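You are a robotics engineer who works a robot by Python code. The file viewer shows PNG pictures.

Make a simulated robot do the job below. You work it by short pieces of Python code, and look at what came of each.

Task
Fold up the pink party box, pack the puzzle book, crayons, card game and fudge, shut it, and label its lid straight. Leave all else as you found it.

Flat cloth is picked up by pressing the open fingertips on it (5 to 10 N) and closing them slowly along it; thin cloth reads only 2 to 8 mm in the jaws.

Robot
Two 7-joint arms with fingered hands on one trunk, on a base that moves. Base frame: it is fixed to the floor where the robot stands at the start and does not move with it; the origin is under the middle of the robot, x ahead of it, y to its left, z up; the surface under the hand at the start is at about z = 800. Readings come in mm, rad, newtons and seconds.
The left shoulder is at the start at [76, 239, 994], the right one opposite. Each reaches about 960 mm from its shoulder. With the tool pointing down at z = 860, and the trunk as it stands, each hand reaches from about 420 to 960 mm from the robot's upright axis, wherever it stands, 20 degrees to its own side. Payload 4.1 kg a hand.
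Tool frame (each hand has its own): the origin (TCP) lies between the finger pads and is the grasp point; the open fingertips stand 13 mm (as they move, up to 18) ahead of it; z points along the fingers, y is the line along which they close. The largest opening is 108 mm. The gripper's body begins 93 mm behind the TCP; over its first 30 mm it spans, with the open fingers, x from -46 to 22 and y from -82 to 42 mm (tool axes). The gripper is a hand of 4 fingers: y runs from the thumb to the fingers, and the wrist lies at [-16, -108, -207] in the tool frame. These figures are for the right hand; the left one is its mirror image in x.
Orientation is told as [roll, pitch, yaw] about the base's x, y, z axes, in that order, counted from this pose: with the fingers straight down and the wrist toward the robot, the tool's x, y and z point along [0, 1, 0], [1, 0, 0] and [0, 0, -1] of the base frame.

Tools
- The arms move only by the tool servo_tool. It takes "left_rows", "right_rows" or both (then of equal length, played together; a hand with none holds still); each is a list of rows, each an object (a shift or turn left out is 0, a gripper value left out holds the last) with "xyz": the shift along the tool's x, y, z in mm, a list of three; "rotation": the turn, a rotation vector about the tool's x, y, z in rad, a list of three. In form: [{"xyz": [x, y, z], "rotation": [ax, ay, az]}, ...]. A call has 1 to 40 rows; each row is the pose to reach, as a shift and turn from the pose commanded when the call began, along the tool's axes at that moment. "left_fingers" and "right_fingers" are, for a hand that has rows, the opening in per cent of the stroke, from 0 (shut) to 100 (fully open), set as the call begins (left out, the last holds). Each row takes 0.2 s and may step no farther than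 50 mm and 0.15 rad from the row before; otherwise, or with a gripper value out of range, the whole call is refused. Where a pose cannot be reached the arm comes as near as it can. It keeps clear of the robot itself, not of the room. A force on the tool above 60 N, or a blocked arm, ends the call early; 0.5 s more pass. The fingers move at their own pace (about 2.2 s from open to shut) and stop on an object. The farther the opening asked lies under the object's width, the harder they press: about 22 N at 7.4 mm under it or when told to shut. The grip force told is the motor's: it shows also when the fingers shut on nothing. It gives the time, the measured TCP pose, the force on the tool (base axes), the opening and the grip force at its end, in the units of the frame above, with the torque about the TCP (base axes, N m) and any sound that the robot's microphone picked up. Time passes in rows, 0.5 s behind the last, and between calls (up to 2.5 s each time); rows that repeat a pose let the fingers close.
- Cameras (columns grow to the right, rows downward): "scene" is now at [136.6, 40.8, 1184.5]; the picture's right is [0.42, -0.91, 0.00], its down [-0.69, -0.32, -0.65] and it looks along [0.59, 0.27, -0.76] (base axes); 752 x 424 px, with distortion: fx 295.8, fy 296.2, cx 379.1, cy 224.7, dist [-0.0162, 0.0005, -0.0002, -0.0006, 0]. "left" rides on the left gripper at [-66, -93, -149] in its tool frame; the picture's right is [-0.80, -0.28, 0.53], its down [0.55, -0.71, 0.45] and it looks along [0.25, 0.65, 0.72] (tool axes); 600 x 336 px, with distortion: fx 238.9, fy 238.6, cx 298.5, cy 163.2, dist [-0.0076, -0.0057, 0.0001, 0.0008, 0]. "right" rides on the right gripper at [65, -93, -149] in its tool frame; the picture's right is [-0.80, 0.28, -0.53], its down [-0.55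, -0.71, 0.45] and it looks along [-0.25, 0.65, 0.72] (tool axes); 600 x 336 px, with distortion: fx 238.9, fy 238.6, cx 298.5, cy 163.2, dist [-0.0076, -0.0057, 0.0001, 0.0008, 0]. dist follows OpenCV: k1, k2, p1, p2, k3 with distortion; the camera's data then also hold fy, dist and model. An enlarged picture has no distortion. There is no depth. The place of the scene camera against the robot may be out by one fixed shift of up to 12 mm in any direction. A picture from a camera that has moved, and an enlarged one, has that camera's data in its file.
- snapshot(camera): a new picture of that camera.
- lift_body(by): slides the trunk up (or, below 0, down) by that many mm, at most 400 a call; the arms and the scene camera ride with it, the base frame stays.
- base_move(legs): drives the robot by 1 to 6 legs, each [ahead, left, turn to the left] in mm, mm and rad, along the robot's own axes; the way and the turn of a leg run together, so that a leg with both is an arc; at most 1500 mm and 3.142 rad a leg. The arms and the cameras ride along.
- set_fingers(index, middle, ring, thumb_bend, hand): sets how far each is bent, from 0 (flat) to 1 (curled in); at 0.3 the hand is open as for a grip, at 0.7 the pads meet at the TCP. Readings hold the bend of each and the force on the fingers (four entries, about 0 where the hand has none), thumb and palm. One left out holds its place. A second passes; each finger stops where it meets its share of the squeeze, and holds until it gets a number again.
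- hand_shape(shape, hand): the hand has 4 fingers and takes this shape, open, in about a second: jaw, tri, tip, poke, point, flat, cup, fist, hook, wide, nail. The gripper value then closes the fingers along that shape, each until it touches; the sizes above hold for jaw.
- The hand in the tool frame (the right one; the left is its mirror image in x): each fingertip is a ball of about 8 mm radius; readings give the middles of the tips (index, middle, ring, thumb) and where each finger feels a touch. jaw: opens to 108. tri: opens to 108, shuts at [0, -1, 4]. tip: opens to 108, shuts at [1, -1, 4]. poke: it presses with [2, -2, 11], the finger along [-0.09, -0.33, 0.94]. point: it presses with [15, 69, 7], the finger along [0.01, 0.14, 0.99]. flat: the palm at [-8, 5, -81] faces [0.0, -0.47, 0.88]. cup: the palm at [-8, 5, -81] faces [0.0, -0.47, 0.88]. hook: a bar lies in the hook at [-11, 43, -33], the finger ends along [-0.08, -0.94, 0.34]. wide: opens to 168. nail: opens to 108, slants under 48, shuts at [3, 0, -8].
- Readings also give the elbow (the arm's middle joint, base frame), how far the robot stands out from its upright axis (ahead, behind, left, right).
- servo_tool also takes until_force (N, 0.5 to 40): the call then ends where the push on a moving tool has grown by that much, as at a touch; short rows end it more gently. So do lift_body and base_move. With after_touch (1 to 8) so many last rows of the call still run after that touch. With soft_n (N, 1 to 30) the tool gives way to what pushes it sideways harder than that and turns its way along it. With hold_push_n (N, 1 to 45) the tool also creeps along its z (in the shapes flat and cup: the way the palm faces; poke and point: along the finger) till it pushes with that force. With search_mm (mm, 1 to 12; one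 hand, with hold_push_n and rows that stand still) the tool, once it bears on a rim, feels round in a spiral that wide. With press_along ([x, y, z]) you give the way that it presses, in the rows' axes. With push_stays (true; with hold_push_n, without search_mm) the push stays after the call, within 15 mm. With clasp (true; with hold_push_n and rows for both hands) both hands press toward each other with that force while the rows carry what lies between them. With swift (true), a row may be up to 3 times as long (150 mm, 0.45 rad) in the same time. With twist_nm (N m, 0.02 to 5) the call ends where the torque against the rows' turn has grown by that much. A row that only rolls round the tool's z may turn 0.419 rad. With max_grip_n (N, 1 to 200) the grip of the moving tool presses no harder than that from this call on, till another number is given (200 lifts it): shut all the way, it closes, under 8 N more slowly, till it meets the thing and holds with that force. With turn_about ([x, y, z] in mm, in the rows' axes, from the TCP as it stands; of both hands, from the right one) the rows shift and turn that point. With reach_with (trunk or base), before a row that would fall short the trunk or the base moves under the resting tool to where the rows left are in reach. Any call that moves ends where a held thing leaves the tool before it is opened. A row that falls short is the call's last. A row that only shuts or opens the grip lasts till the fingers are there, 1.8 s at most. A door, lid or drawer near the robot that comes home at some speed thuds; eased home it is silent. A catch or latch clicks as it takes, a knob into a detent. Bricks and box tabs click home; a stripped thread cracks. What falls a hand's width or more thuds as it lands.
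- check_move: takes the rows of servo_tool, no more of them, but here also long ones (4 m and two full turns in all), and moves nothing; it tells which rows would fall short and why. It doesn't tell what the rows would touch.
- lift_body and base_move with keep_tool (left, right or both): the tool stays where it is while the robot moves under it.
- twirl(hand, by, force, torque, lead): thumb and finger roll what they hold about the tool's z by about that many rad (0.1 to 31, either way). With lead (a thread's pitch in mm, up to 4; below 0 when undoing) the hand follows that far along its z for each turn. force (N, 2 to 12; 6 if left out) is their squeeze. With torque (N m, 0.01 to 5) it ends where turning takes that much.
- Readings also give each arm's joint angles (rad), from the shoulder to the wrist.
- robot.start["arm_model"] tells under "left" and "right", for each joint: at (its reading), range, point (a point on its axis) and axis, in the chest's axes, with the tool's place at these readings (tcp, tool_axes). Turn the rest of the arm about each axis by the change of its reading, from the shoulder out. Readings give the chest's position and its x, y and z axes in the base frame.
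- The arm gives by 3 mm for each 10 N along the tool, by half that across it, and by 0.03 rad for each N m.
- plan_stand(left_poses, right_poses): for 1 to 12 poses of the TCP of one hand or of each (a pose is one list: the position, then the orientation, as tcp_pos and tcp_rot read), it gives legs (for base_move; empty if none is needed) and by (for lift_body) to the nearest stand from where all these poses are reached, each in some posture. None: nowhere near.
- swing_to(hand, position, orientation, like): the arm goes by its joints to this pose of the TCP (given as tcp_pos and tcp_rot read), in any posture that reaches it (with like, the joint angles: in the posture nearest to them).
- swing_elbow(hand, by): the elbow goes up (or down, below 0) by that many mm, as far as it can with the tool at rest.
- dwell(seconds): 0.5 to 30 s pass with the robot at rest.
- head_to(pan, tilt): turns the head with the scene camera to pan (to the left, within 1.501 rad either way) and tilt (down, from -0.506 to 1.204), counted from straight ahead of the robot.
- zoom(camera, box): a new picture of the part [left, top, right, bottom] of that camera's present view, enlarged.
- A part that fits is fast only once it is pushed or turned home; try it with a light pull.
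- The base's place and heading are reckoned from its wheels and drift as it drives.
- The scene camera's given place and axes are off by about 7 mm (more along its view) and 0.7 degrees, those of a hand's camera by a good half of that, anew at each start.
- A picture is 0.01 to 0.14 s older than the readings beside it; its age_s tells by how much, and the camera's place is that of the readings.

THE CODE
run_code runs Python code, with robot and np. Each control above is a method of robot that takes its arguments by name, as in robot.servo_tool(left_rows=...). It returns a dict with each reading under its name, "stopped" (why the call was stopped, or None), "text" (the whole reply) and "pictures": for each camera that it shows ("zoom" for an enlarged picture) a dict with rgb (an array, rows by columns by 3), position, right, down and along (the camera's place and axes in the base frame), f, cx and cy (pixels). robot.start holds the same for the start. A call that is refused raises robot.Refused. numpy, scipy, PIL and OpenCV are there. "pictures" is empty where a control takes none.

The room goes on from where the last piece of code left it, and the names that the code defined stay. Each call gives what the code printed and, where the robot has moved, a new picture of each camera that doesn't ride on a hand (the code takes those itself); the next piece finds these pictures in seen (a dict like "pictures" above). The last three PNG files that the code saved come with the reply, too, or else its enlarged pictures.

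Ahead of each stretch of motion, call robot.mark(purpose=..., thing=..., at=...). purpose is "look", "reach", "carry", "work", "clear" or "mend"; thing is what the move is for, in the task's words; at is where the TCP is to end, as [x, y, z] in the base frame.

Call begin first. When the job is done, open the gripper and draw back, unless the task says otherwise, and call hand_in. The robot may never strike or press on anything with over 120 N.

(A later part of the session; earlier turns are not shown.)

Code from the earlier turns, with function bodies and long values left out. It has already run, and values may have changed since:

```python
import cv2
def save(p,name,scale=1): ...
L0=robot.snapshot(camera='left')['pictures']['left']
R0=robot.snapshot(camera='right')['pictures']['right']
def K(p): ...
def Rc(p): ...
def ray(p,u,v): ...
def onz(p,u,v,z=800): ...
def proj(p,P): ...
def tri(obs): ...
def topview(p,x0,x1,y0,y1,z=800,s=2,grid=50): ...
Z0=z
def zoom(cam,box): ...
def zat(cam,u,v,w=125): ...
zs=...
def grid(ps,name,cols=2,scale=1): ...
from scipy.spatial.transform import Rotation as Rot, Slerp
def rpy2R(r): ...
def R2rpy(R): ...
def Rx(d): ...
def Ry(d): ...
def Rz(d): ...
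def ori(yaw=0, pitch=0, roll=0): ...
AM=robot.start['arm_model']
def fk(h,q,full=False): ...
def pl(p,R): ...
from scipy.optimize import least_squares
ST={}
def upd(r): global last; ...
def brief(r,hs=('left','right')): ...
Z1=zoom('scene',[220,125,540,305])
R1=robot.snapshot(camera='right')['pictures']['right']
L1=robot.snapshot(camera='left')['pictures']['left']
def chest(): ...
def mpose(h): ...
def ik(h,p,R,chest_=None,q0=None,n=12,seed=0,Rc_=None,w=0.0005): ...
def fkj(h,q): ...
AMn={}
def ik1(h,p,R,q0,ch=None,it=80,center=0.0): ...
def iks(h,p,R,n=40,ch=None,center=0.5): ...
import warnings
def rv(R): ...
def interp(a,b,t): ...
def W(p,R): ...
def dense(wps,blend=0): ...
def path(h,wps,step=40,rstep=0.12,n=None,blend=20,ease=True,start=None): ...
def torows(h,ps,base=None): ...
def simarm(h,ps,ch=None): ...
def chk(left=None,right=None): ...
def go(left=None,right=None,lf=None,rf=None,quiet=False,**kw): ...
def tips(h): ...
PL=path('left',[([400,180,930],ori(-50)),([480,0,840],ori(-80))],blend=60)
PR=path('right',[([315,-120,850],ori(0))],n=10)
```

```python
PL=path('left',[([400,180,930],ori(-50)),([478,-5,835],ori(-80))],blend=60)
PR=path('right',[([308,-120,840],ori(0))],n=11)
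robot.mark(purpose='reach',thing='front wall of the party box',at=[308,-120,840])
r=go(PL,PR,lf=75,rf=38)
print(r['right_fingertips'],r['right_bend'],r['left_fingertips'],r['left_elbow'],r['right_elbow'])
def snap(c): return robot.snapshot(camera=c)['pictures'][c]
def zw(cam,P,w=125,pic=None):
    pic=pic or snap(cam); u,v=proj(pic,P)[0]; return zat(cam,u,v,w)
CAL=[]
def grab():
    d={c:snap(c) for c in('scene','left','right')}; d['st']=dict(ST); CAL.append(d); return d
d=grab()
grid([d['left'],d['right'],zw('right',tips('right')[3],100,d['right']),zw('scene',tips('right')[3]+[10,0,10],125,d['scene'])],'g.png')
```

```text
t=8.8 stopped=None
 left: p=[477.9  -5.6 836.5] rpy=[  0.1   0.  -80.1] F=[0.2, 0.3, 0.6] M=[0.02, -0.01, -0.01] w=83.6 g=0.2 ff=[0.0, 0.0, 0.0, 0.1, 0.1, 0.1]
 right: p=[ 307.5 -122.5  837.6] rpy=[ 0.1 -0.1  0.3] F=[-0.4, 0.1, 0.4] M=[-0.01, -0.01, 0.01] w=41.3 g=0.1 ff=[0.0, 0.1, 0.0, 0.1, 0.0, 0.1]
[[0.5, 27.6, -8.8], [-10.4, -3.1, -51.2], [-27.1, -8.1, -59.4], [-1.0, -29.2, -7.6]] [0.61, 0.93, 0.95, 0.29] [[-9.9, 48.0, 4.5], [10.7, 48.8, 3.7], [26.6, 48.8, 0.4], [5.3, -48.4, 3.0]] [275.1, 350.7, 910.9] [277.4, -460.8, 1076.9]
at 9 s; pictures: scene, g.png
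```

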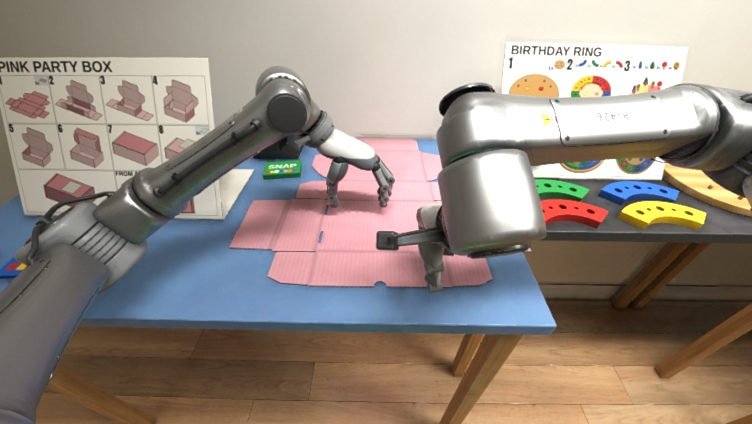

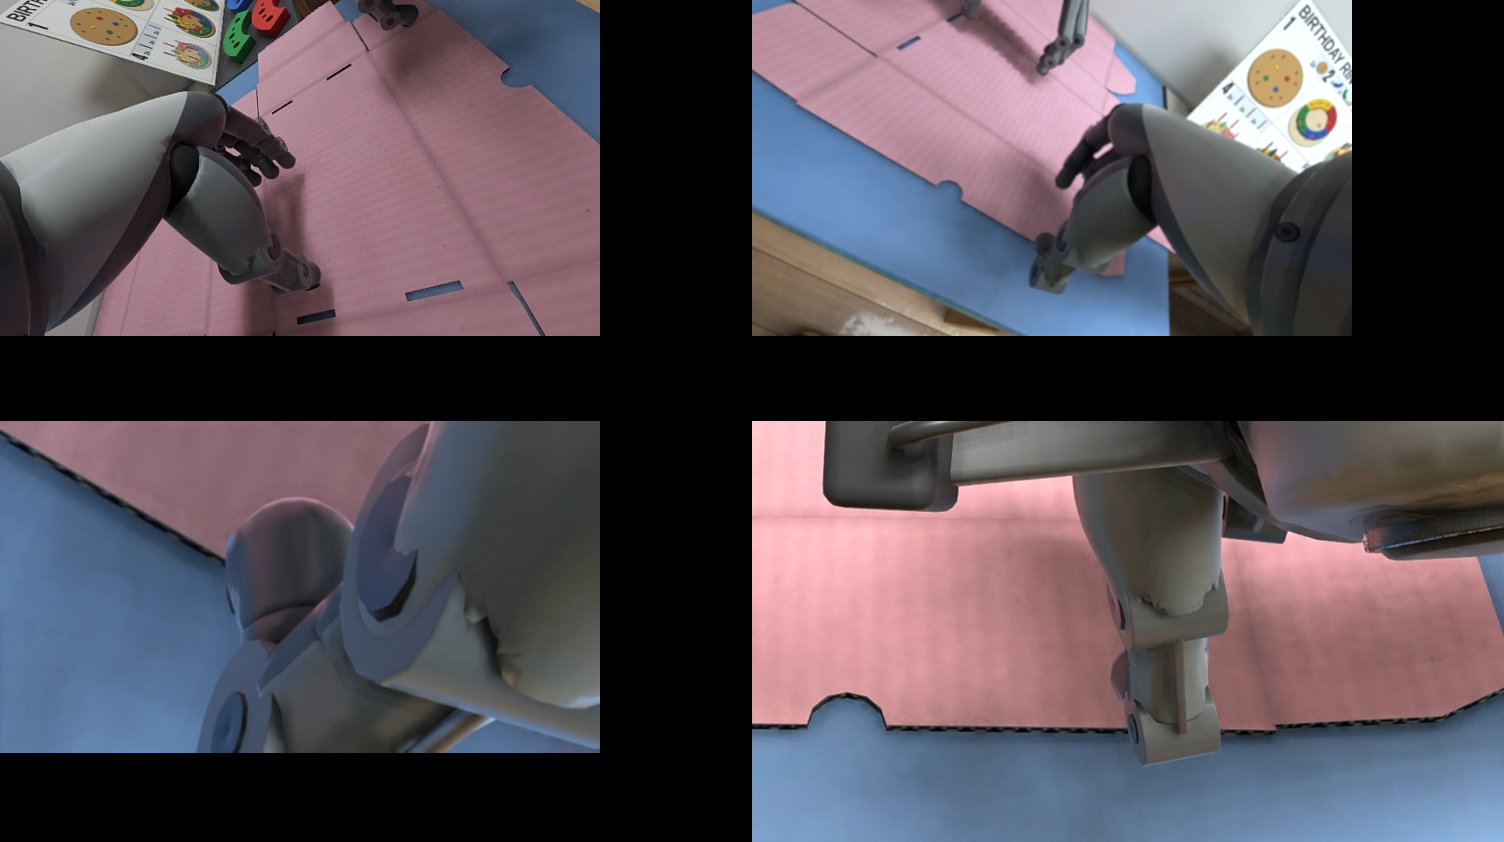

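```python
robot.mark(purpose='work',thing='hold the party box base down',at=[478,-5,815])
p,R=mpose('left')
r=go(left=path('left',[([478,-5,808],ori(-80))],step=6,ease=False,blend=0),until_force=4)
print(tips('left'))
p,R=mpose('left')
r=go(left=[(p,R)]*4,hold_push_n=12,push_stays=True); print(tips('left')); print(r['text'].split('\n')[-3:])
robot.mark(purpose='reach',thing='front wall of the party box',at=[308,-122,802])
r=upd(robot.set_fingers(index=0.93,hand='right')); brief(r); print(r['right_fingertips'],r['right_bend'])
d=grab()
grid([d['left'],d['right'],zw('right',tips('right')[3],100,d['right']),zw('left',tips('right')[3],100,d['left'])],'g.png')
```

```text
t=10.5 stopped=stopped in row 5 (left hand): the force on the tool changed by as much as was asked; the commanded pose now lies on the row's line, as far along as the tool got
 left: p=[478.2  -4.2 815.2] rpy=[  0.2  -0.1 -80.1] F=[1.0, -0.6, 1.8] M=[-0.11, -0.03, 0.02] w=83.5 g=0.1 ff=[0.0, 1.4, 0.1, 0.1, 0.1, 0.0]
  >left_touch: [-, [11.4, 49.4, 13.2], -, -]
[[477.58 -52.33 810.37]
 [497.14 -50.44 811.63]
 [512.8  -47.7  814.98]
 [475.11  44.39 812.12]]
t=11.8 stopped=None
 left: p=[477.4  -3.6 815.6] rpy=[  0.1  -0.2 -80. ] F=[0.1, 0.1, 12.9] M=[-0.17, -0.07, 0.01] w=77.5 g=1.8 ff=[2.4, 5.6, 0.0, 0.1, 4.3, 0.0]
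  >left_mean force: [1.02, -0.12, 9.74]
  >left_touch: [[-13.3, 50.7, 11.4], [11.6, 48.7, 12.4], -, [1.6, -51.6, 12.4]]
  >right_mean force: [-0.03, -0.04, -0.12]
[[478.9  -52.3  812.28]
 [495.59 -49.04 812.31]
 [512.08 -47.03 815.45]
 [474.39  42.77 813.03]]
['chest position: [-147.8, -50.1, 993.0]', 'chest axes: [[1.0, -0.0037, -0.0032], [0.0037, 1.0, 0.0001], [0.0032, -0.0001, 1.0]]', 'head pan, tilt: [-0.002, 0.721]']
t=13.1 stopped=None
 left: p=[477.4  -4.  815.6] rpy=[  0.2  -0.3 -80. ] F=[1.7, -1.0, 12.5] M=[-0.11, -0.11, -0.03] w=77.6 g=0.7 ff=[0.2, 7.2, 0.1, 0.0, 4.9, 0.0]
 right: p=[ 307.2 -122.6  838. ] rpy=[ 0.1 -0.1  0.3] F=[-0.2, 0.5, -0.1] M=[0.03, -0.02, 0.01] w=14.2 g=0.0 ff=[0.0, 0.1, 0.0, 0.0, 0.0, 0.0]
  >left_mean force: [0.33, -0.88, 12.23]
  >left_touch: [-, [9.4, 48.0, 11.9], -, [2.4, -53.1, 11.7]]
  >right_mean force: [0.03, -0.09, -0.01]
[[6.2, -3.5, -23.1], [-10.4, -3.1, -51.2], [-27.1, -8.1, -59.4], [-1.3, -28.6, -8.6]] [0.81, 0.93, 0.95, 0.25]
at 13 s; pictures: scene, g.png
```

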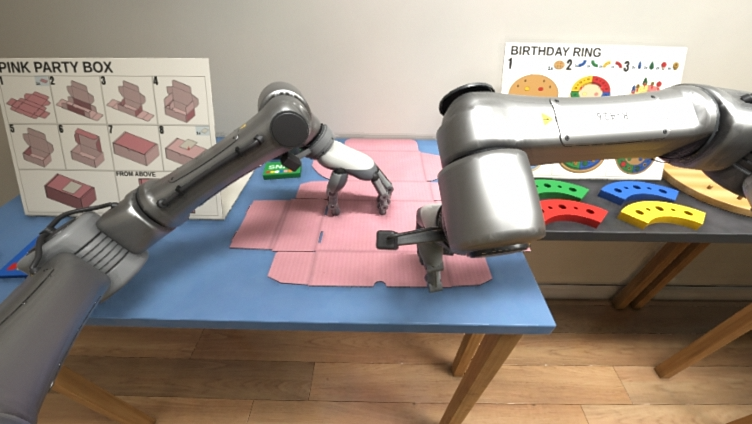

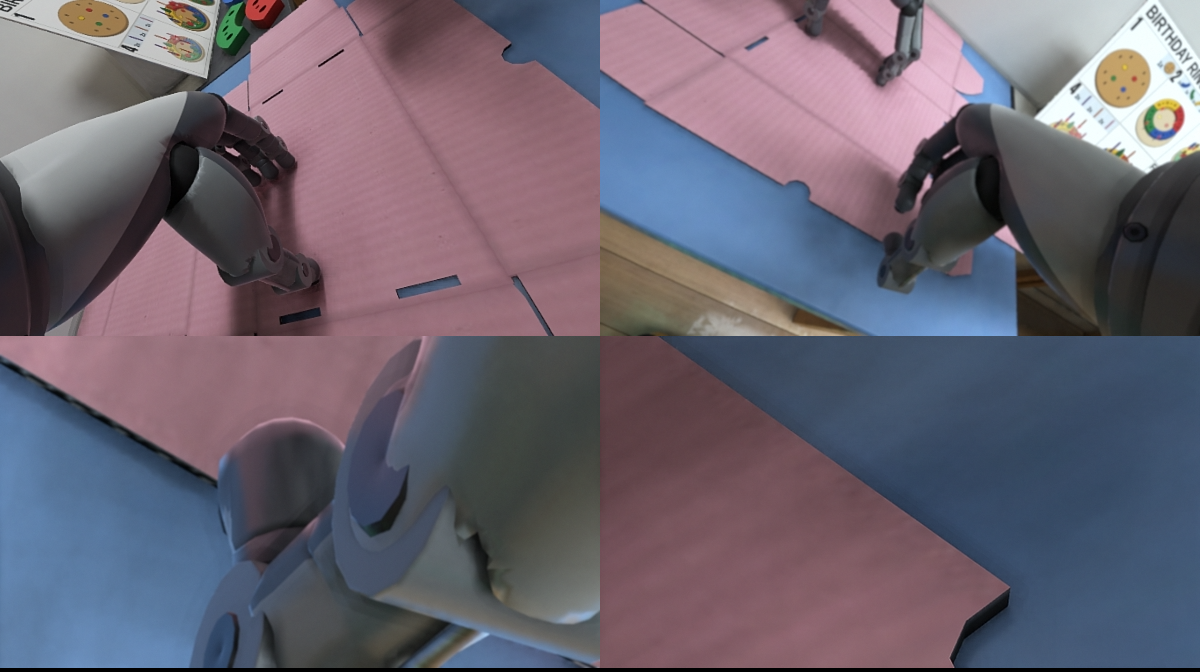

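```python
from skimage import measure
```

```text
Traceback (most recent call last):
  File "code17", line 2, in <module>
    from skimage import measure
ModuleNotFoundError: No module named 'skimage'
at 13 s; pictures: none, as the robot has not moved
```

```python
from scipy.ndimage import map_coordinates, gaussian_filter
def pink(p):
    a=p['rgb'].astype(np.float32)
    return a[...,0]-0.5*(a[...,1]+a[...,2])   # >0 on pink, <0 on blue
# half outline (u left, v forward), top face
HALF=np.array([[10.5,-153],[117,-153],[117,-151],[164,-148],[188,-136],[188,-83],[185,-79],[117,-78.5],
 [117,-77.5],[195,-78],[195,-74.5],[278,-71],[278,71],[195,74.5],[195,78],[117,77.5],
 [117,79],[185,80],[188,83],[188,136],[164,148],[117,151],[110,156],[176,224],[176,281],[110,301],[110,308],[106,308],[106,362],[86,380],[0,380]],float)
SEG=[(0,1),(2,3),(3,4),(4,5),(9,10),(10,11),(11,12),(12,13),(18,19),(19,20),(20,21),(23,24),(24,25),(27,28)]
SLOT=np.array([112.,116.5,25.5,56.5])
def camfix(p,c,x):
    # x: rot(3, cam frame, rad), shift(3, cam frame)
    R=Rc(p); R2=R@Rot.from_rotvec(x[:3]).as_matrix(); q=dict(p)
    q['position']=np.array(p['position'])+R@x[3:6]; q['right'],q['down'],q['along']=R2.T
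    return q
def basefix(p,x):
    R=Rz(np.degrees(x[2])); q=dict(p); q['position']=R@np.array(p['position'])+[x[0],x[1],0]
    for k in('right','down','along'): q[k]=R@np.array(p[k])
    return q
d=CAL[-1]
ZS2=[zat('scene',*c,150) for c in [(290,215),(300,265),(380,265)]]
ZL=[zat('left',*c,200) for c in [(480,60),(330,60),(430,280)]]
ZR=[zat('right',*c,200) for c in [(100,60),(150,150),(380,250)]]
VIEWS=[('scene',Z0,1)]+[('scene',k,1) for k in zs[:8]]+[('right',R0,1),('left',L0,1),('scene',Z1,0),('right',R1,0),('left',L1,0),('left',CAL[0]['left'],0),('right',CAL[0]['right'],0)]+[('scene',k,0) for k in ZS2]+[('left',k,0) for k in ZL]+[('right',k,0) for k in ZR]
ZT=803.5
def unpack(x):
    return dict(scene=x[0:6],left=x[6:12],right=x[12:18],base=x[18:21],pose=x[21:24],H=HALF+x[24:24+HALF.size].reshape(-1,2),S=SLOT+x[-4:])
def segs(U):
    out=[]
    for s in(1,-1):
        for a,b in SEG: out.append((U['H'][a]*[s,1],U['H'][b]*[s,1]))
        u0,u1,v0,v1=U['S']
        for t in(1,-1):
            for a,b in[((u0,v0),(u0,v1)),((u1,v0),(u1,v1)),((u0,v0),(u1,v0)),((u0,v1),(u1,v1))]: out.append((np.array(a)*[s,t],np.array(b)*[s,t]))
    o=np.array(out); cx,cy,th=U['pose']
    X=cx+o[...,1]*np.cos(th)-o[...,0]*np.sin(th); Y=cy+o[...,1]*np.sin(th)+o[...,0]*np.cos(th)
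    return np.stack([X,Y,np.full_like(X,ZT)],-1)
def vcam(U,v):
    q=camfix(v[1],v[0],U[v[0]]); return basefix(q,U['base']) if v[2] else q
x0=np.zeros(24+HALF.size+4); x0[21:24]=[451,-51,-0.01]
def draw(U,v):
    q=vcam(U,v); im=v[1]['rgb'].copy()
    for a,b in segs(U):
        uv=proj(q,[a,b])
        if np.abs(uv).max()<5000: cv2.line(im,tuple((uv[0]*16).astype(int)),tuple((uv[1]*16).astype(int)),(0,255,0),1,cv2.LINE_AA,4)
    return im
U=unpack(x0)
grid([draw(U,VIEWS[i]) for i in(0,11,12,13,14,15)],'g.png')
```

```text
at 13 s; pictures: g.png
```

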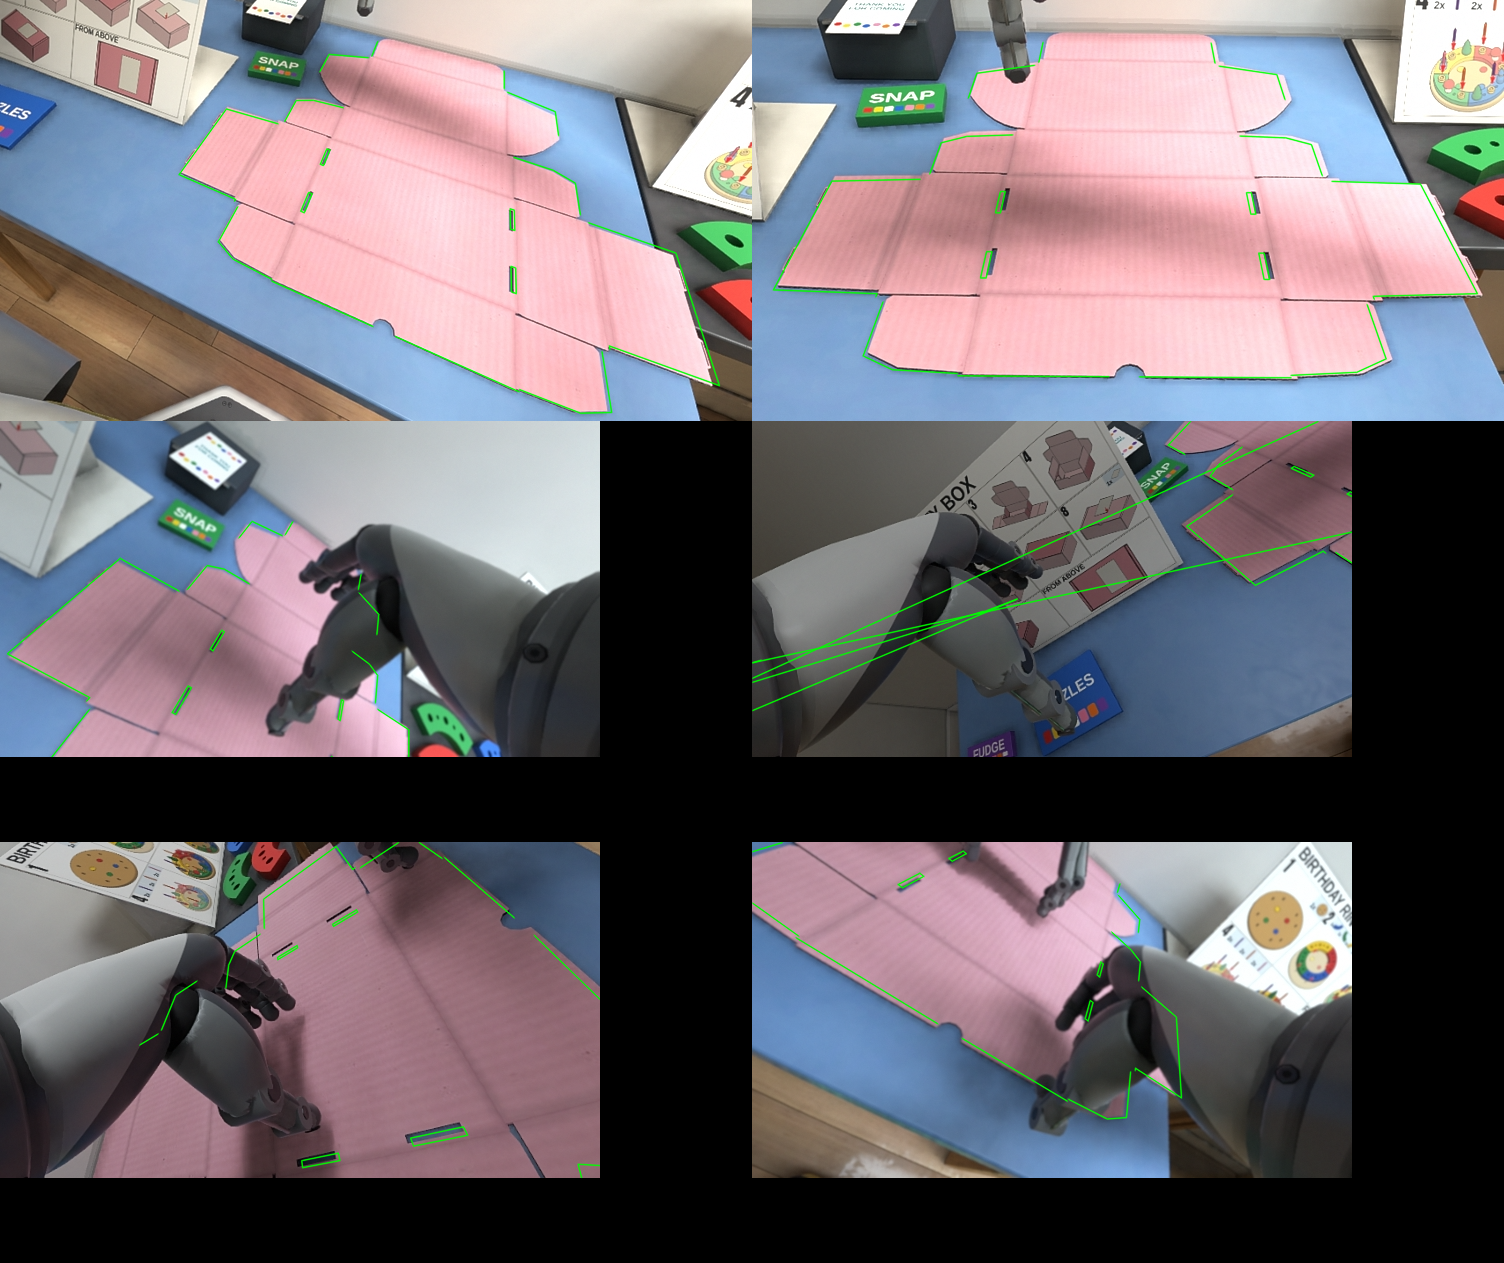

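```python
def proj(p,P):
    P=np.atleast_2d(np.array(P,float)); q=(P-np.array(p['position']))@Rc(p)
    x=q[:,0]/q[:,2]; y=q[:,1]/q[:,2]; bad=(q[:,2]<=0)|(x*x+y*y>3.2)
    d=p.get('dist',None)
    if d is not None:
        k1,k2,p1,p2,k3=d; r2=x*x+y*y; s=1+k1*r2+k2*r2**2+k3*r2**3
        x,y=x*s+2*p1*x*y+p2*(r2+2*x*x), y*s+p1*(r2+2*y*y)+2*p2*x*y
    out=np.c_[x*p['f']+p['cx'],y*p.get('fy',p['f'])+p['cy']]
    out[bad]=-1e4
    return out
def rays(p,uv):
    uv=np.atleast_2d(uv).astype(float); d=p.get('dist',None)
    if d is None: xy=np.c_[(uv[:,0]-p['cx'])/p['f'],(uv[:,1]-p['cy'])/p.get('fy',p['f'])]
    else: xy=cv2.undistortPoints(uv[:,None],K(p),np.array(d,float))[:,0]
    return np.c_[xy,np.ones(len(xy))]
def find_edges(U,v,rng):
    q=vcam(U,v); a=v[1]['rgb'].astype(np.float32); red=a[...,0]; pk=pink(v[1]); H,W_=red.shape; obs=[]
    S=segs(U); nS=len(S)//2
    for i,(A,B) in enumerate(S):
        L=np.linalg.norm(B-A); t=(B-A)/L; n=np.array([-t[1],t[0],0]); j=i%nS
        if j<len(SEG): n=n*(1 if i>=nS else -1)*(-1 if False else 1); sgn=None
        slot=j>=len(SEG)
        if slot:
            k=len(SEG)+((j-len(SEG))//4)*4+(i//nS)*nS; cen=S[k:k+2].reshape(-1,3).mean(0); n=n*np.sign(n@(cen-A))
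        else:
            cen=np.r_[U['pose'][:2],ZT]
            # outward by polygon test
            Hh=np.vstack([U['H'],(U['H']*[-1,1])[::-1]]); cx,cy,th=U['pose']
            poly=np.c_[cx+Hh[:,1]*np.cos(th)-Hh[:,0]*np.sin(th),cy+Hh[:,1]*np.sin(th)+Hh[:,0]*np.cos(th)].astype(np.float32)
            m=(A+B)/2+n*0.8
            if cv2.pointPolygonTest(poly,(float(m[0]),float(m[1])),False)>0: n=-n
        for f in (np.linspace(.2,.8,max(2,int(L/12))) if L>8 else [.5]):
            P=A+(B-A)*f
            if j==5 and 20<abs((f-.5)*L)<62: continue
            ds=np.arange(-rng,rng+.01,0.1); uv=proj(q,P+ds[:,None]*n)
            if uv.min()<3 or uv[:,0].max()>W_-4 or uv[:,1].max()>H-4: continue
            r_=map_coordinates(red,uv[:,::-1].T,order=1); k_=map_coordinates(pk,uv[:,::-1].T,order=1)
            pxmm=np.linalg.norm(uv[-1]-uv[0])/(2*rng)
            g=-np.gradient(gaussian_filter(r_,max(1,5/pxmm)))
            m=int(np.argmax(g))
            if m<3 or m>len(ds)-4: continue
            i0=max(0,m-int(30/pxmm)-3); 
            if k_[i0]<15 or r_[i0]-r_[m:].min()<0.3*r_[i0]: continue
            if not slot and k_[-1]>-10 and k_[m:].min()>-10: continue
            obs.append((i,uv[m,0],uv[m,1]))
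    return np.array(obs).reshape(-1,3)
def resid(x,OB,parts=False):
    U=unpack(x); S=segs(U); out=[]
    for v,(idx,rc) in zip(VIEWS,OB):
        if len(idx)==0: out.append(np.zeros(0)); continue
        q=vcam(U,v); r=rc@Rc(q).T; o=q['position']; P=o+r*((ZT-o[2])/r[:,2:])
        A=S[idx,0];t=S[idx,1]-A; t/=np.linalg.norm(t,axis=1)[:,None]
        out.append(((P-A)[:,0]*t[:,1]-(P-A)[:,1]*t[:,0])/0.6)
    if parts: return out
    pri=np.r_[x[0:3]/0.012,x[3:6]/8,x[6:9]/0.007,x[9:12]/3.5,x[12:15]/0.007,x[15:18]/3.5,x[18:20]/2,x[20]/0.003,x[24:]/4]
    r=np.concatenate(out); r=np.sign(r)*np.sqrt(np.log1p(r*r/2)*2)*0.5
    return np.r_[r,pri]
x=x0.copy()
for rng in(7,5,3,2):
    U=unpack(x); OB=[]
    for v in VIEWS:
        o=find_edges(U,v,rng); OB.append((o[:,0].astype(int),rays(v[1],o[:,1:]) if len(o) else None))
    s=least_squares(resid,x,args=(OB,),x_scale='jac',max_nfev=25); x=s.x
    print(rng,[(len(k),round(float(np.median(np.abs(k))*0.6),2)) for k in resid(x,OB,True) if len(k)])
U=unpack(x); XCAL=x
for k in('scene','left','right'): print(k,np.degrees(U[k][:3]),U[k][3:])
print(U['base'],U['pose'],np.degrees(U['pose'][2]),U['S']); print(U['H'].round(1).tolist())
grid([draw(U,VIEWS[i]) for i in(0,11,12,13,14,15)],'g.png')
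```

```text
7 [(124, 0.16), (17, 0.33), (12, 0.15), (7, 0.13), (8, 0.1), (6, 0.13), (6, 0.16), (18, 0.48), (7, 0.2), (26, 0.32), (6, 0.67), (97, 0.15), (63, 0.25), (19, 0.31), (28, 0.44), (30, 0.22), (27, 0.18), (31, 0.09), (18, 0.07), (7, 1.53), (6, 0.12), (4, 0.28), (8, 0.09), (9, 0.3)]
5 [(137, 0.17), (17, 0.61), (12, 0.13), (8, 0.14), (9, 0.17), (7, 0.17), (8, 0.22), (20, 0.53), (14, 0.28), (41, 0.2), (16, 0.75), (127, 0.15), (77, 0.19), (22, 0.48), (39, 0.86), (45, 0.21), (44, 0.17), (33, 0.1), (19, 0.04), (6, 0.82), (21, 0.31), (6, 0.13), (11, 0.25), (8, 0.13), (8, 0.48)]
3 [(133, 0.2), (18, 0.27), (12, 0.08), (9, 0.19), (10, 0.17), (7, 0.15), (8, 0.2), (20, 0.49), (15, 0.25), (34, 0.33), (21, 0.76), (121, 0.14), (65, 0.24), (46, 0.27), (43, 0.95), (40, 0.2), (44, 0.19), (32, 0.07), (19, 0.03), (7, 0.75), (22, 0.31), (6, 0.18), (12, 0.24), (8, 0.1), (8, 0.36)]
2 [(119, 0.16), (16, 0.11), (12, 0.1), (9, 0.19), (10, 0.09), (7, 0.07), (8, 0.2), (21, 0.43), (15, 0.18), (25, 0.27), (12, 0.71), (105, 0.12), (43, 0.16), (44, 0.13), (34, 0.55), (37, 0.18), (40, 0.08), (31, 0.08), (18, 0.03), (8, 0.93), (21, 0.18), (6, 0.11), (12, 0.22), (8, 0.11), (8, 0.34)]
scene [-0.65  0.31 -0.47] [-8.42 -3.95 -2.38]
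left [-0.08  0.24  0.72] [5.59 1.58 1.24]
right [-0.29  0.4   0.55] [ 0.35 -2.38 -5.79]
[-0.59 -2.23  0.  ] [449.34 -50.28  -0.01] -0.6338800277551093 [111.87 116.37  24.79  56.42]
[[10.5, -153.6], [117.0, -153.7], [117.1, -151.9], [164.6, -148.3], [189.5, -135.7], [189.6, -83.0], [185.0, -79.0], [117.0, -78.5], [117.0, -77.5], [195.0, -78.0], [195.0, -74.4], [278.9, -71.1], [279.8, 71.1], [195.0, 74.4], [195.0, 78.0], [117.0, 77.5], [117.0, 79.0], [185.0, 80.0], [189.8, 83.0], [189.6, 136.1], [164.5, 148.8], [117.1, 151.9], [110.0, 156.0], [177.7, 224.0], [177.6, 274.0], [108.9, 297.7], [110.0, 308.0], [105.5, 308.0], [105.2, 362.0], [86.0, 380.0], [0.0, 380.0]]
at 13 s; pictures: g.png
```

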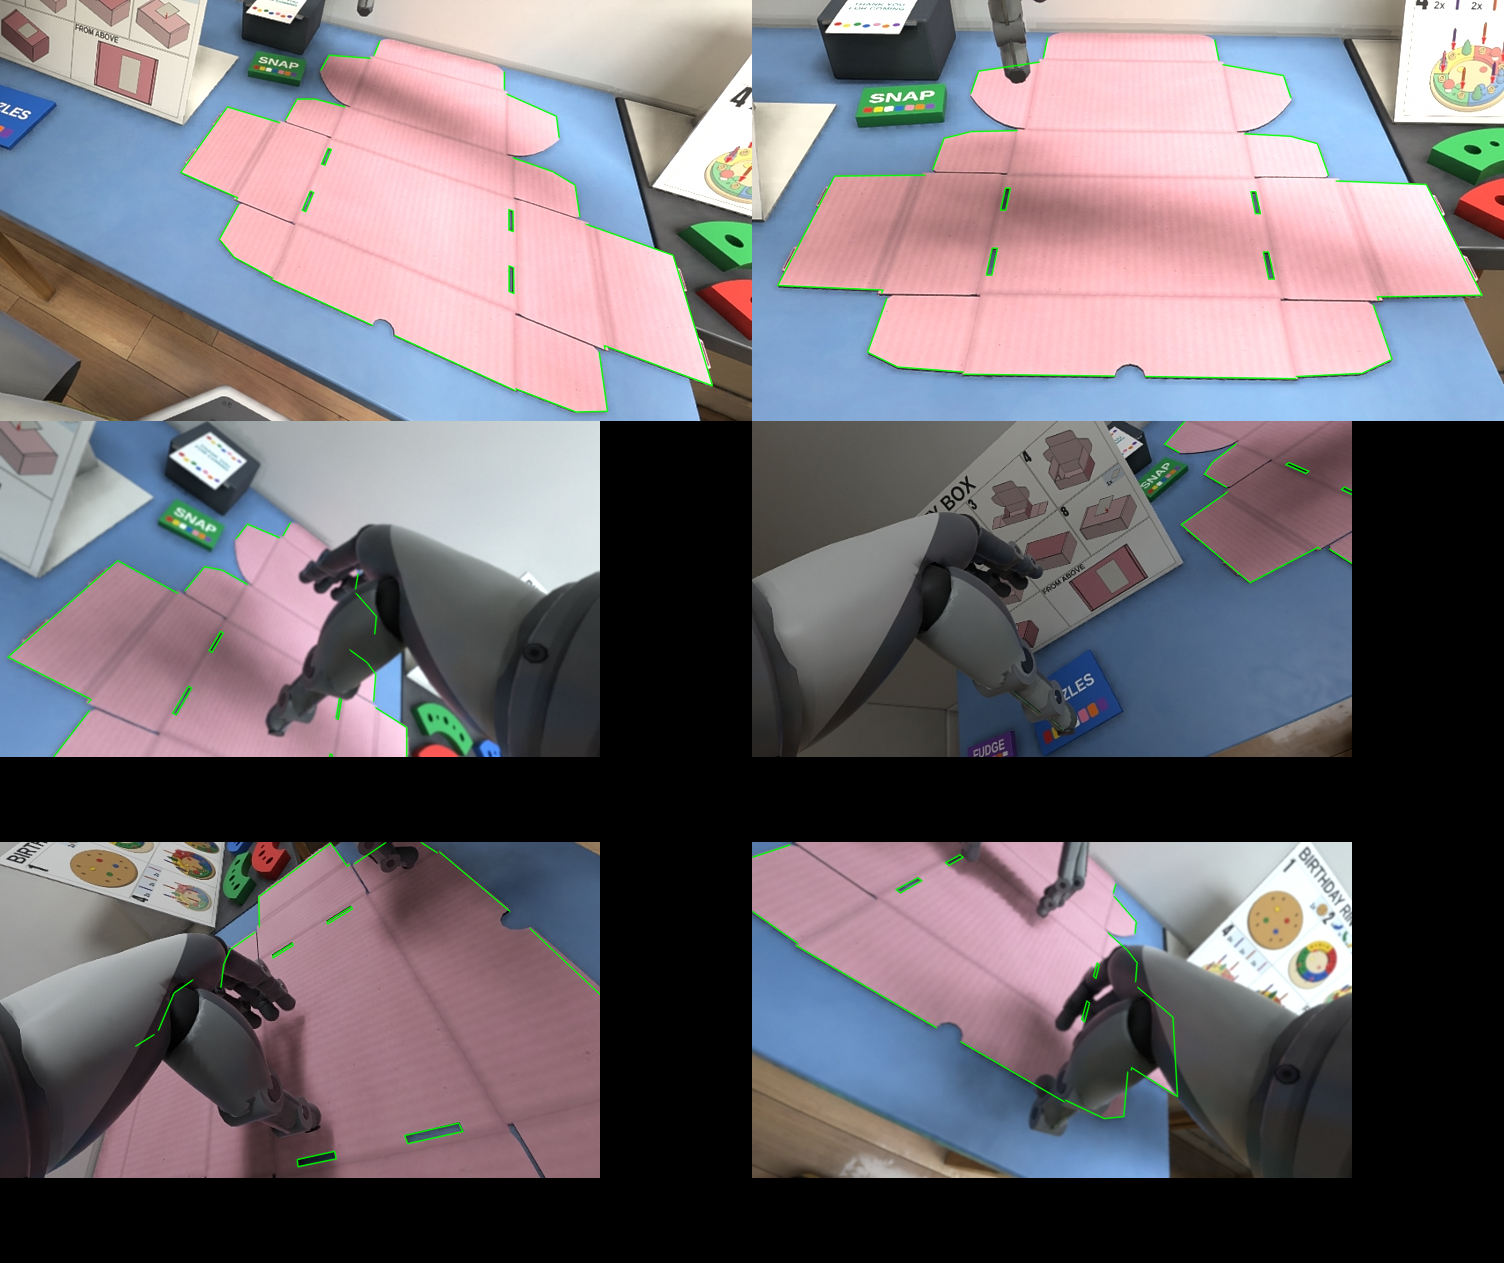

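```python
CC={k:U[k].copy() for k in('scene','left','right')}
def fix(p,c): return camfix(p,c,CC[c])
def snapf(c): return fix(snap(c),c)
def zwf(c,P,w=125):
    u,v=proj(snapf(c),P)[0]
    return fix(zat(c,u,v,w),c)
def drawtips(q,im=None,hs=('left','right')):
    im=q['rgb'].copy() if im is None else im
    for h in hs:
        for T in tips(h):
            uv=proj(q,T)[0]
            if uv[0]>-100:
                dd=T-q['position']; n=dd/np.linalg.norm(dd); a=np.cross(n,[0,0,1]); a/=np.linalg.norm(a); b=np.cross(n,a)
                th=np.linspace(0,2*np.pi,24); c=proj(q,T+8*(np.cos(th)[:,None]*a+np.sin(th)[:,None]*b))
                if np.abs(c).max()<5000: cv2.polylines(im,[(c*16).astype(np.int32)],True,(0,255,0),1,cv2.LINE_AA,4)
    return im
upd(robot.check_move(right_rows=[{'xyz':[0,0,0]}])) if False else None
ims=[drawtips(zwf('scene',tips('left')[0]+[0,40,10],125)),drawtips(zwf('right',tips('left')[0],100)),drawtips(zwf('left',tips('left')[0],100)),drawtips(zwf('left',tips('left')[3],100)),drawtips(zwf('right',tips('right')[3],100)),drawtips(zwf('right',tips('left')[3],100))]
grid(ims,'g.png')
BX=U['pose'].copy()
def b2w(u,v,z=0,B=None):
    cx,cy,th=BX if B is None else B
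    return np.array([cx+v*np.cos(th)-u*np.sin(th),cy+v*np.sin(th)+u*np.cos(th),ZT+z])
def w2b(P,B=None):
    cx,cy,th=BX if B is None else B; dx,dy=P[0]-cx,P[1]-cy
    return np.array([-dx*np.sin(th)+dy*np.cos(th),dx*np.cos(th)+dy*np.sin(th),P[2]-ZT])
def boxview(q,u0,u1,v0,v1,z=0,s=4,g=10):
    vs=v1-np.arange(int((v1-v0)*s))/s; us=u1-np.arange(int((u1-u0)*s))/s
    V,Uu=np.meshgrid(vs,us,indexing='ij'); P=b2w(Uu.ravel(),V.ravel(),np.full(V.size,z)).T
    uv=proj(q,P).reshape(V.shape+(2,)).astype(np.float32)
    im=cv2.remap(np.ascontiguousarray(q['rgb']),uv[...,0],uv[...,1],cv2.INTER_CUBIC)
    for v in range(int(np.ceil(v0/g))*g,int(v1),g):
        r=int(round((v1-v)*s)); cv2.line(im,(0,r),(12,r),(255,255,0),1); cv2.putText(im,str(v),(14,r+4),0,0.35,(0,0,0),1)
    for u in range(int(np.ceil(u0/g))*g,int(u1),g):
        c=int(round((u1-u)*s)); cv2.line(im,(c,0),(c,12),(255,255,0),1); cv2.putText(im,str(u),(c-10,24),0,0.35,(0,0,0),1)
    return im
save(boxview(fix(Z1,'scene'),-300,-80,-170,390,s=3,g=20).transpose(0,1,2),'t.png')
save(boxview(fix(ZS2[0],'scene'),90,290,-90,100,s=6),'t2.png')
```

```text
at 13 s; pictures: g.png, t.png, t2.png
```

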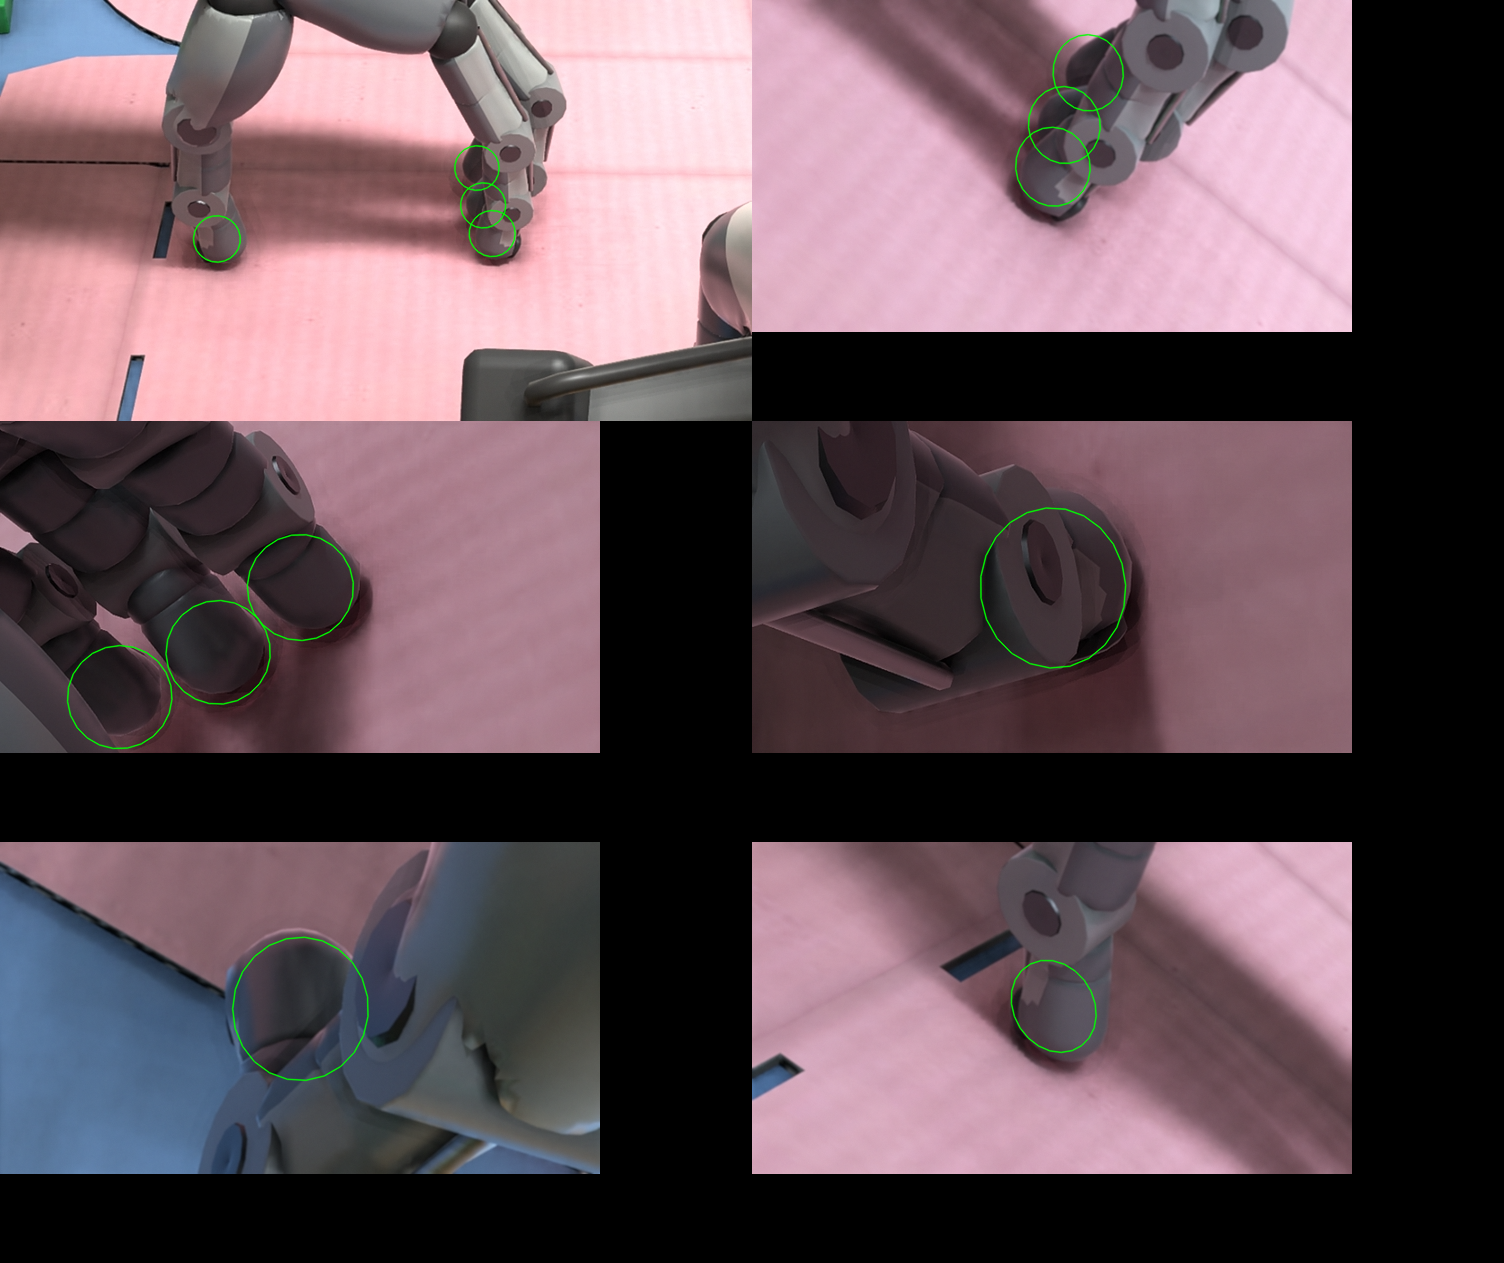

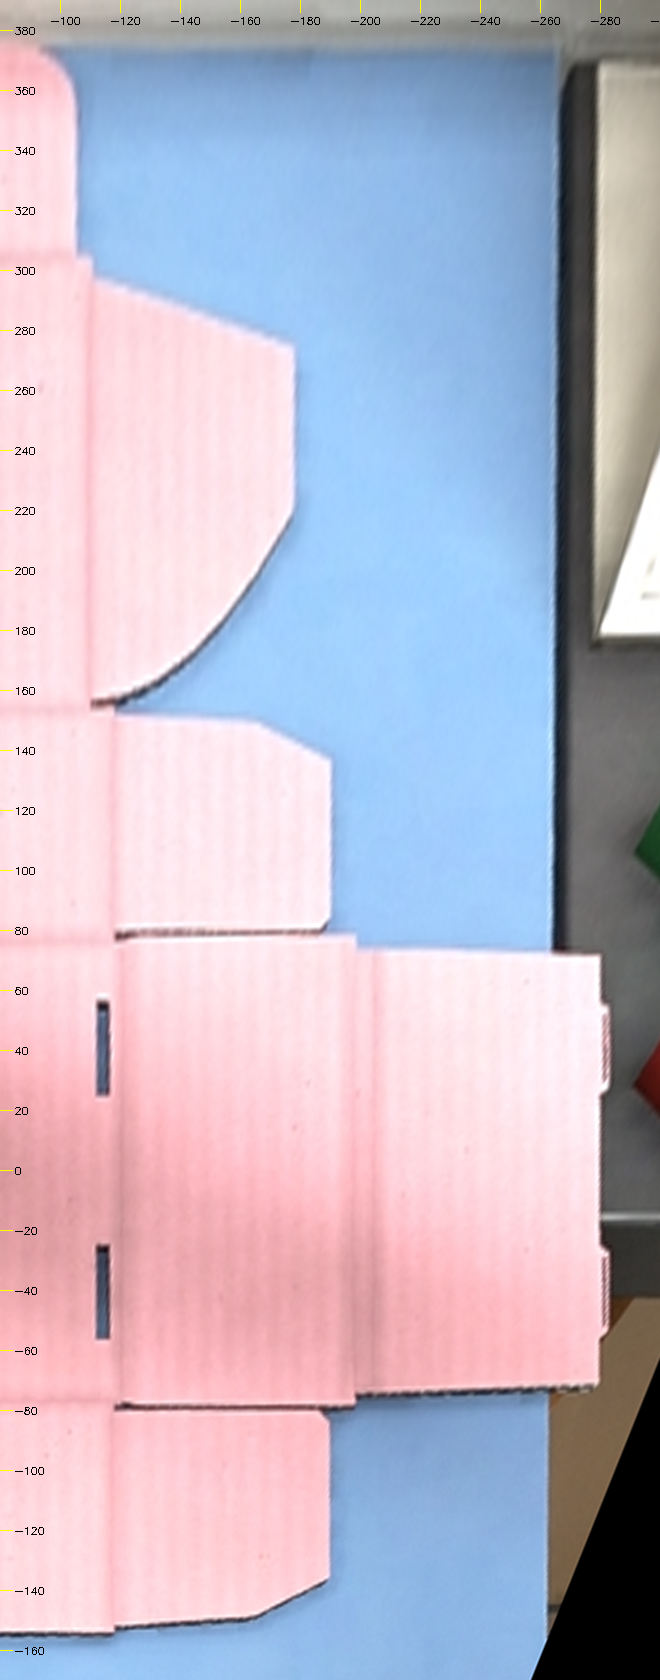

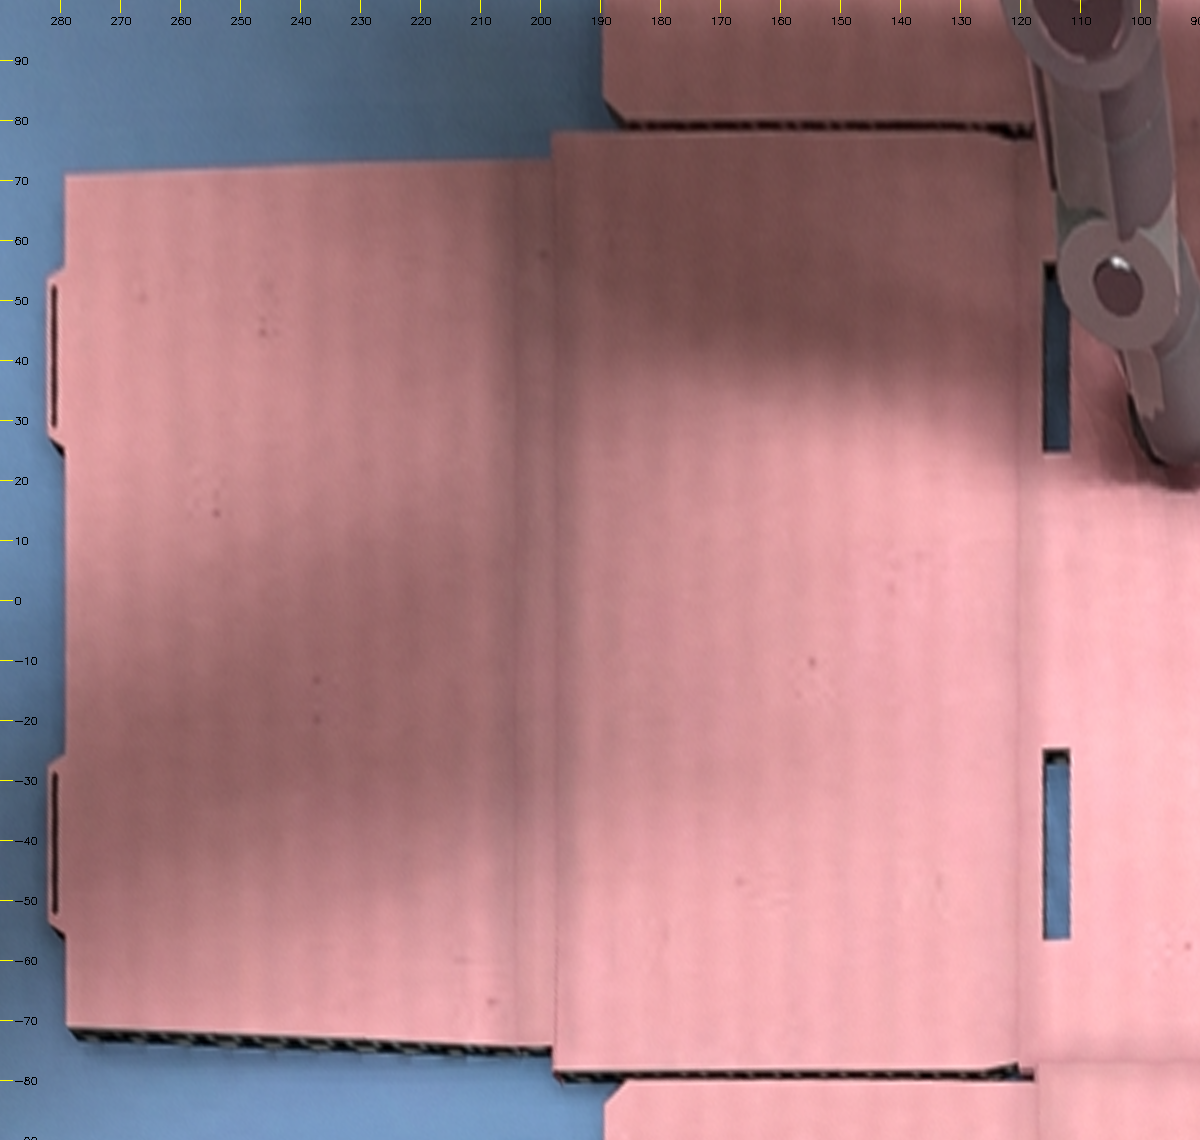

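```python
robot.mark(purpose='reach',thing='front wall of the party box',at=[311,-122,801])
r=go(right=path('right',[([310,-122,809],ori(0))],step=20,blend=0),quiet=True)
r=go(right=path('right',[([311,-122,795],ori(0))],step=3,ease=False,blend=0),until_force=2.5)
print(r['right_fingertips'],tips('right')[3])
robot.mark(purpose='work',thing='get the nail under the front wall',at=[323,-122,801])
p,R=mpose('right')
r=go(right=[(p+[d_,0,0],R) for d_ in(0,0,2,4,6,8,10,11,12)],hold_push_n=3)
print(r['right_fingertips'],tips('right')[3],r.get('right_touch'))
T=tips('right')[3]
grid([drawtips(zwf('right',T,100)),zwf('scene',T,125),snap('left'),snap('right')],'g.png')
```

```text
t=15.5 stopped=stopped in row 5 (right hand): the force on the tool changed by as much as was asked; the commanded pose now lies on the row's line, as far along as the tool got
 right: p=[ 310.6 -121.8  802. ] rpy=[-0.1  0.1 -0.1] F=[-0.8, 0.6, 1.1] M=[-0.01, 0.05, 0.0] w=27.4 g=0.5 ff=[0.0, 0.0, 0.1, 0.1, 1.0, 0.0]
  >left_touch: [-, [10.2, 47.7, 11.8], -, [2.1, -51.9, 11.6]]
  >right_touch: [-, -, -, [3.7, -24.5, 0.5]]
[[3.8, -15.6, -49.0], [-10.4, -3.1, -51.2], [-27.1, -8.1, -59.4], [-1.5, -28.8, -8.6]] [ 281.81 -123.23  810.66]
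t=17.7 stopped=None
 right: p=[ 321.3 -120.2  801.2] rpy=[-0.1  0.2 -0.1] F=[-2.2, 0.7, 2.2] M=[0.04, 0.09, 0.0] w=28.7 g=1.9 ff=[0.0, 0.1, 0.0, 0.1, 4.0, 0.1]
  >left_touch: [-, [10.1, 47.7, 11.3], -, [2.2, -52.2, 11.6]]
  >right_touch: [-, -, -, [-1.6, -27.4, 0.6]]
[[3.8, -15.6, -49.0], [-10.4, -3.1, -51.2], [-27.1, -8.1, -59.4], [-2.3, -31.0, -9.1]] [ 290.32 -122.42  810.4 ] [None, None, None, [-1.6, -27.4, 0.6]]
at 18 s; pictures: scene, g.png
```

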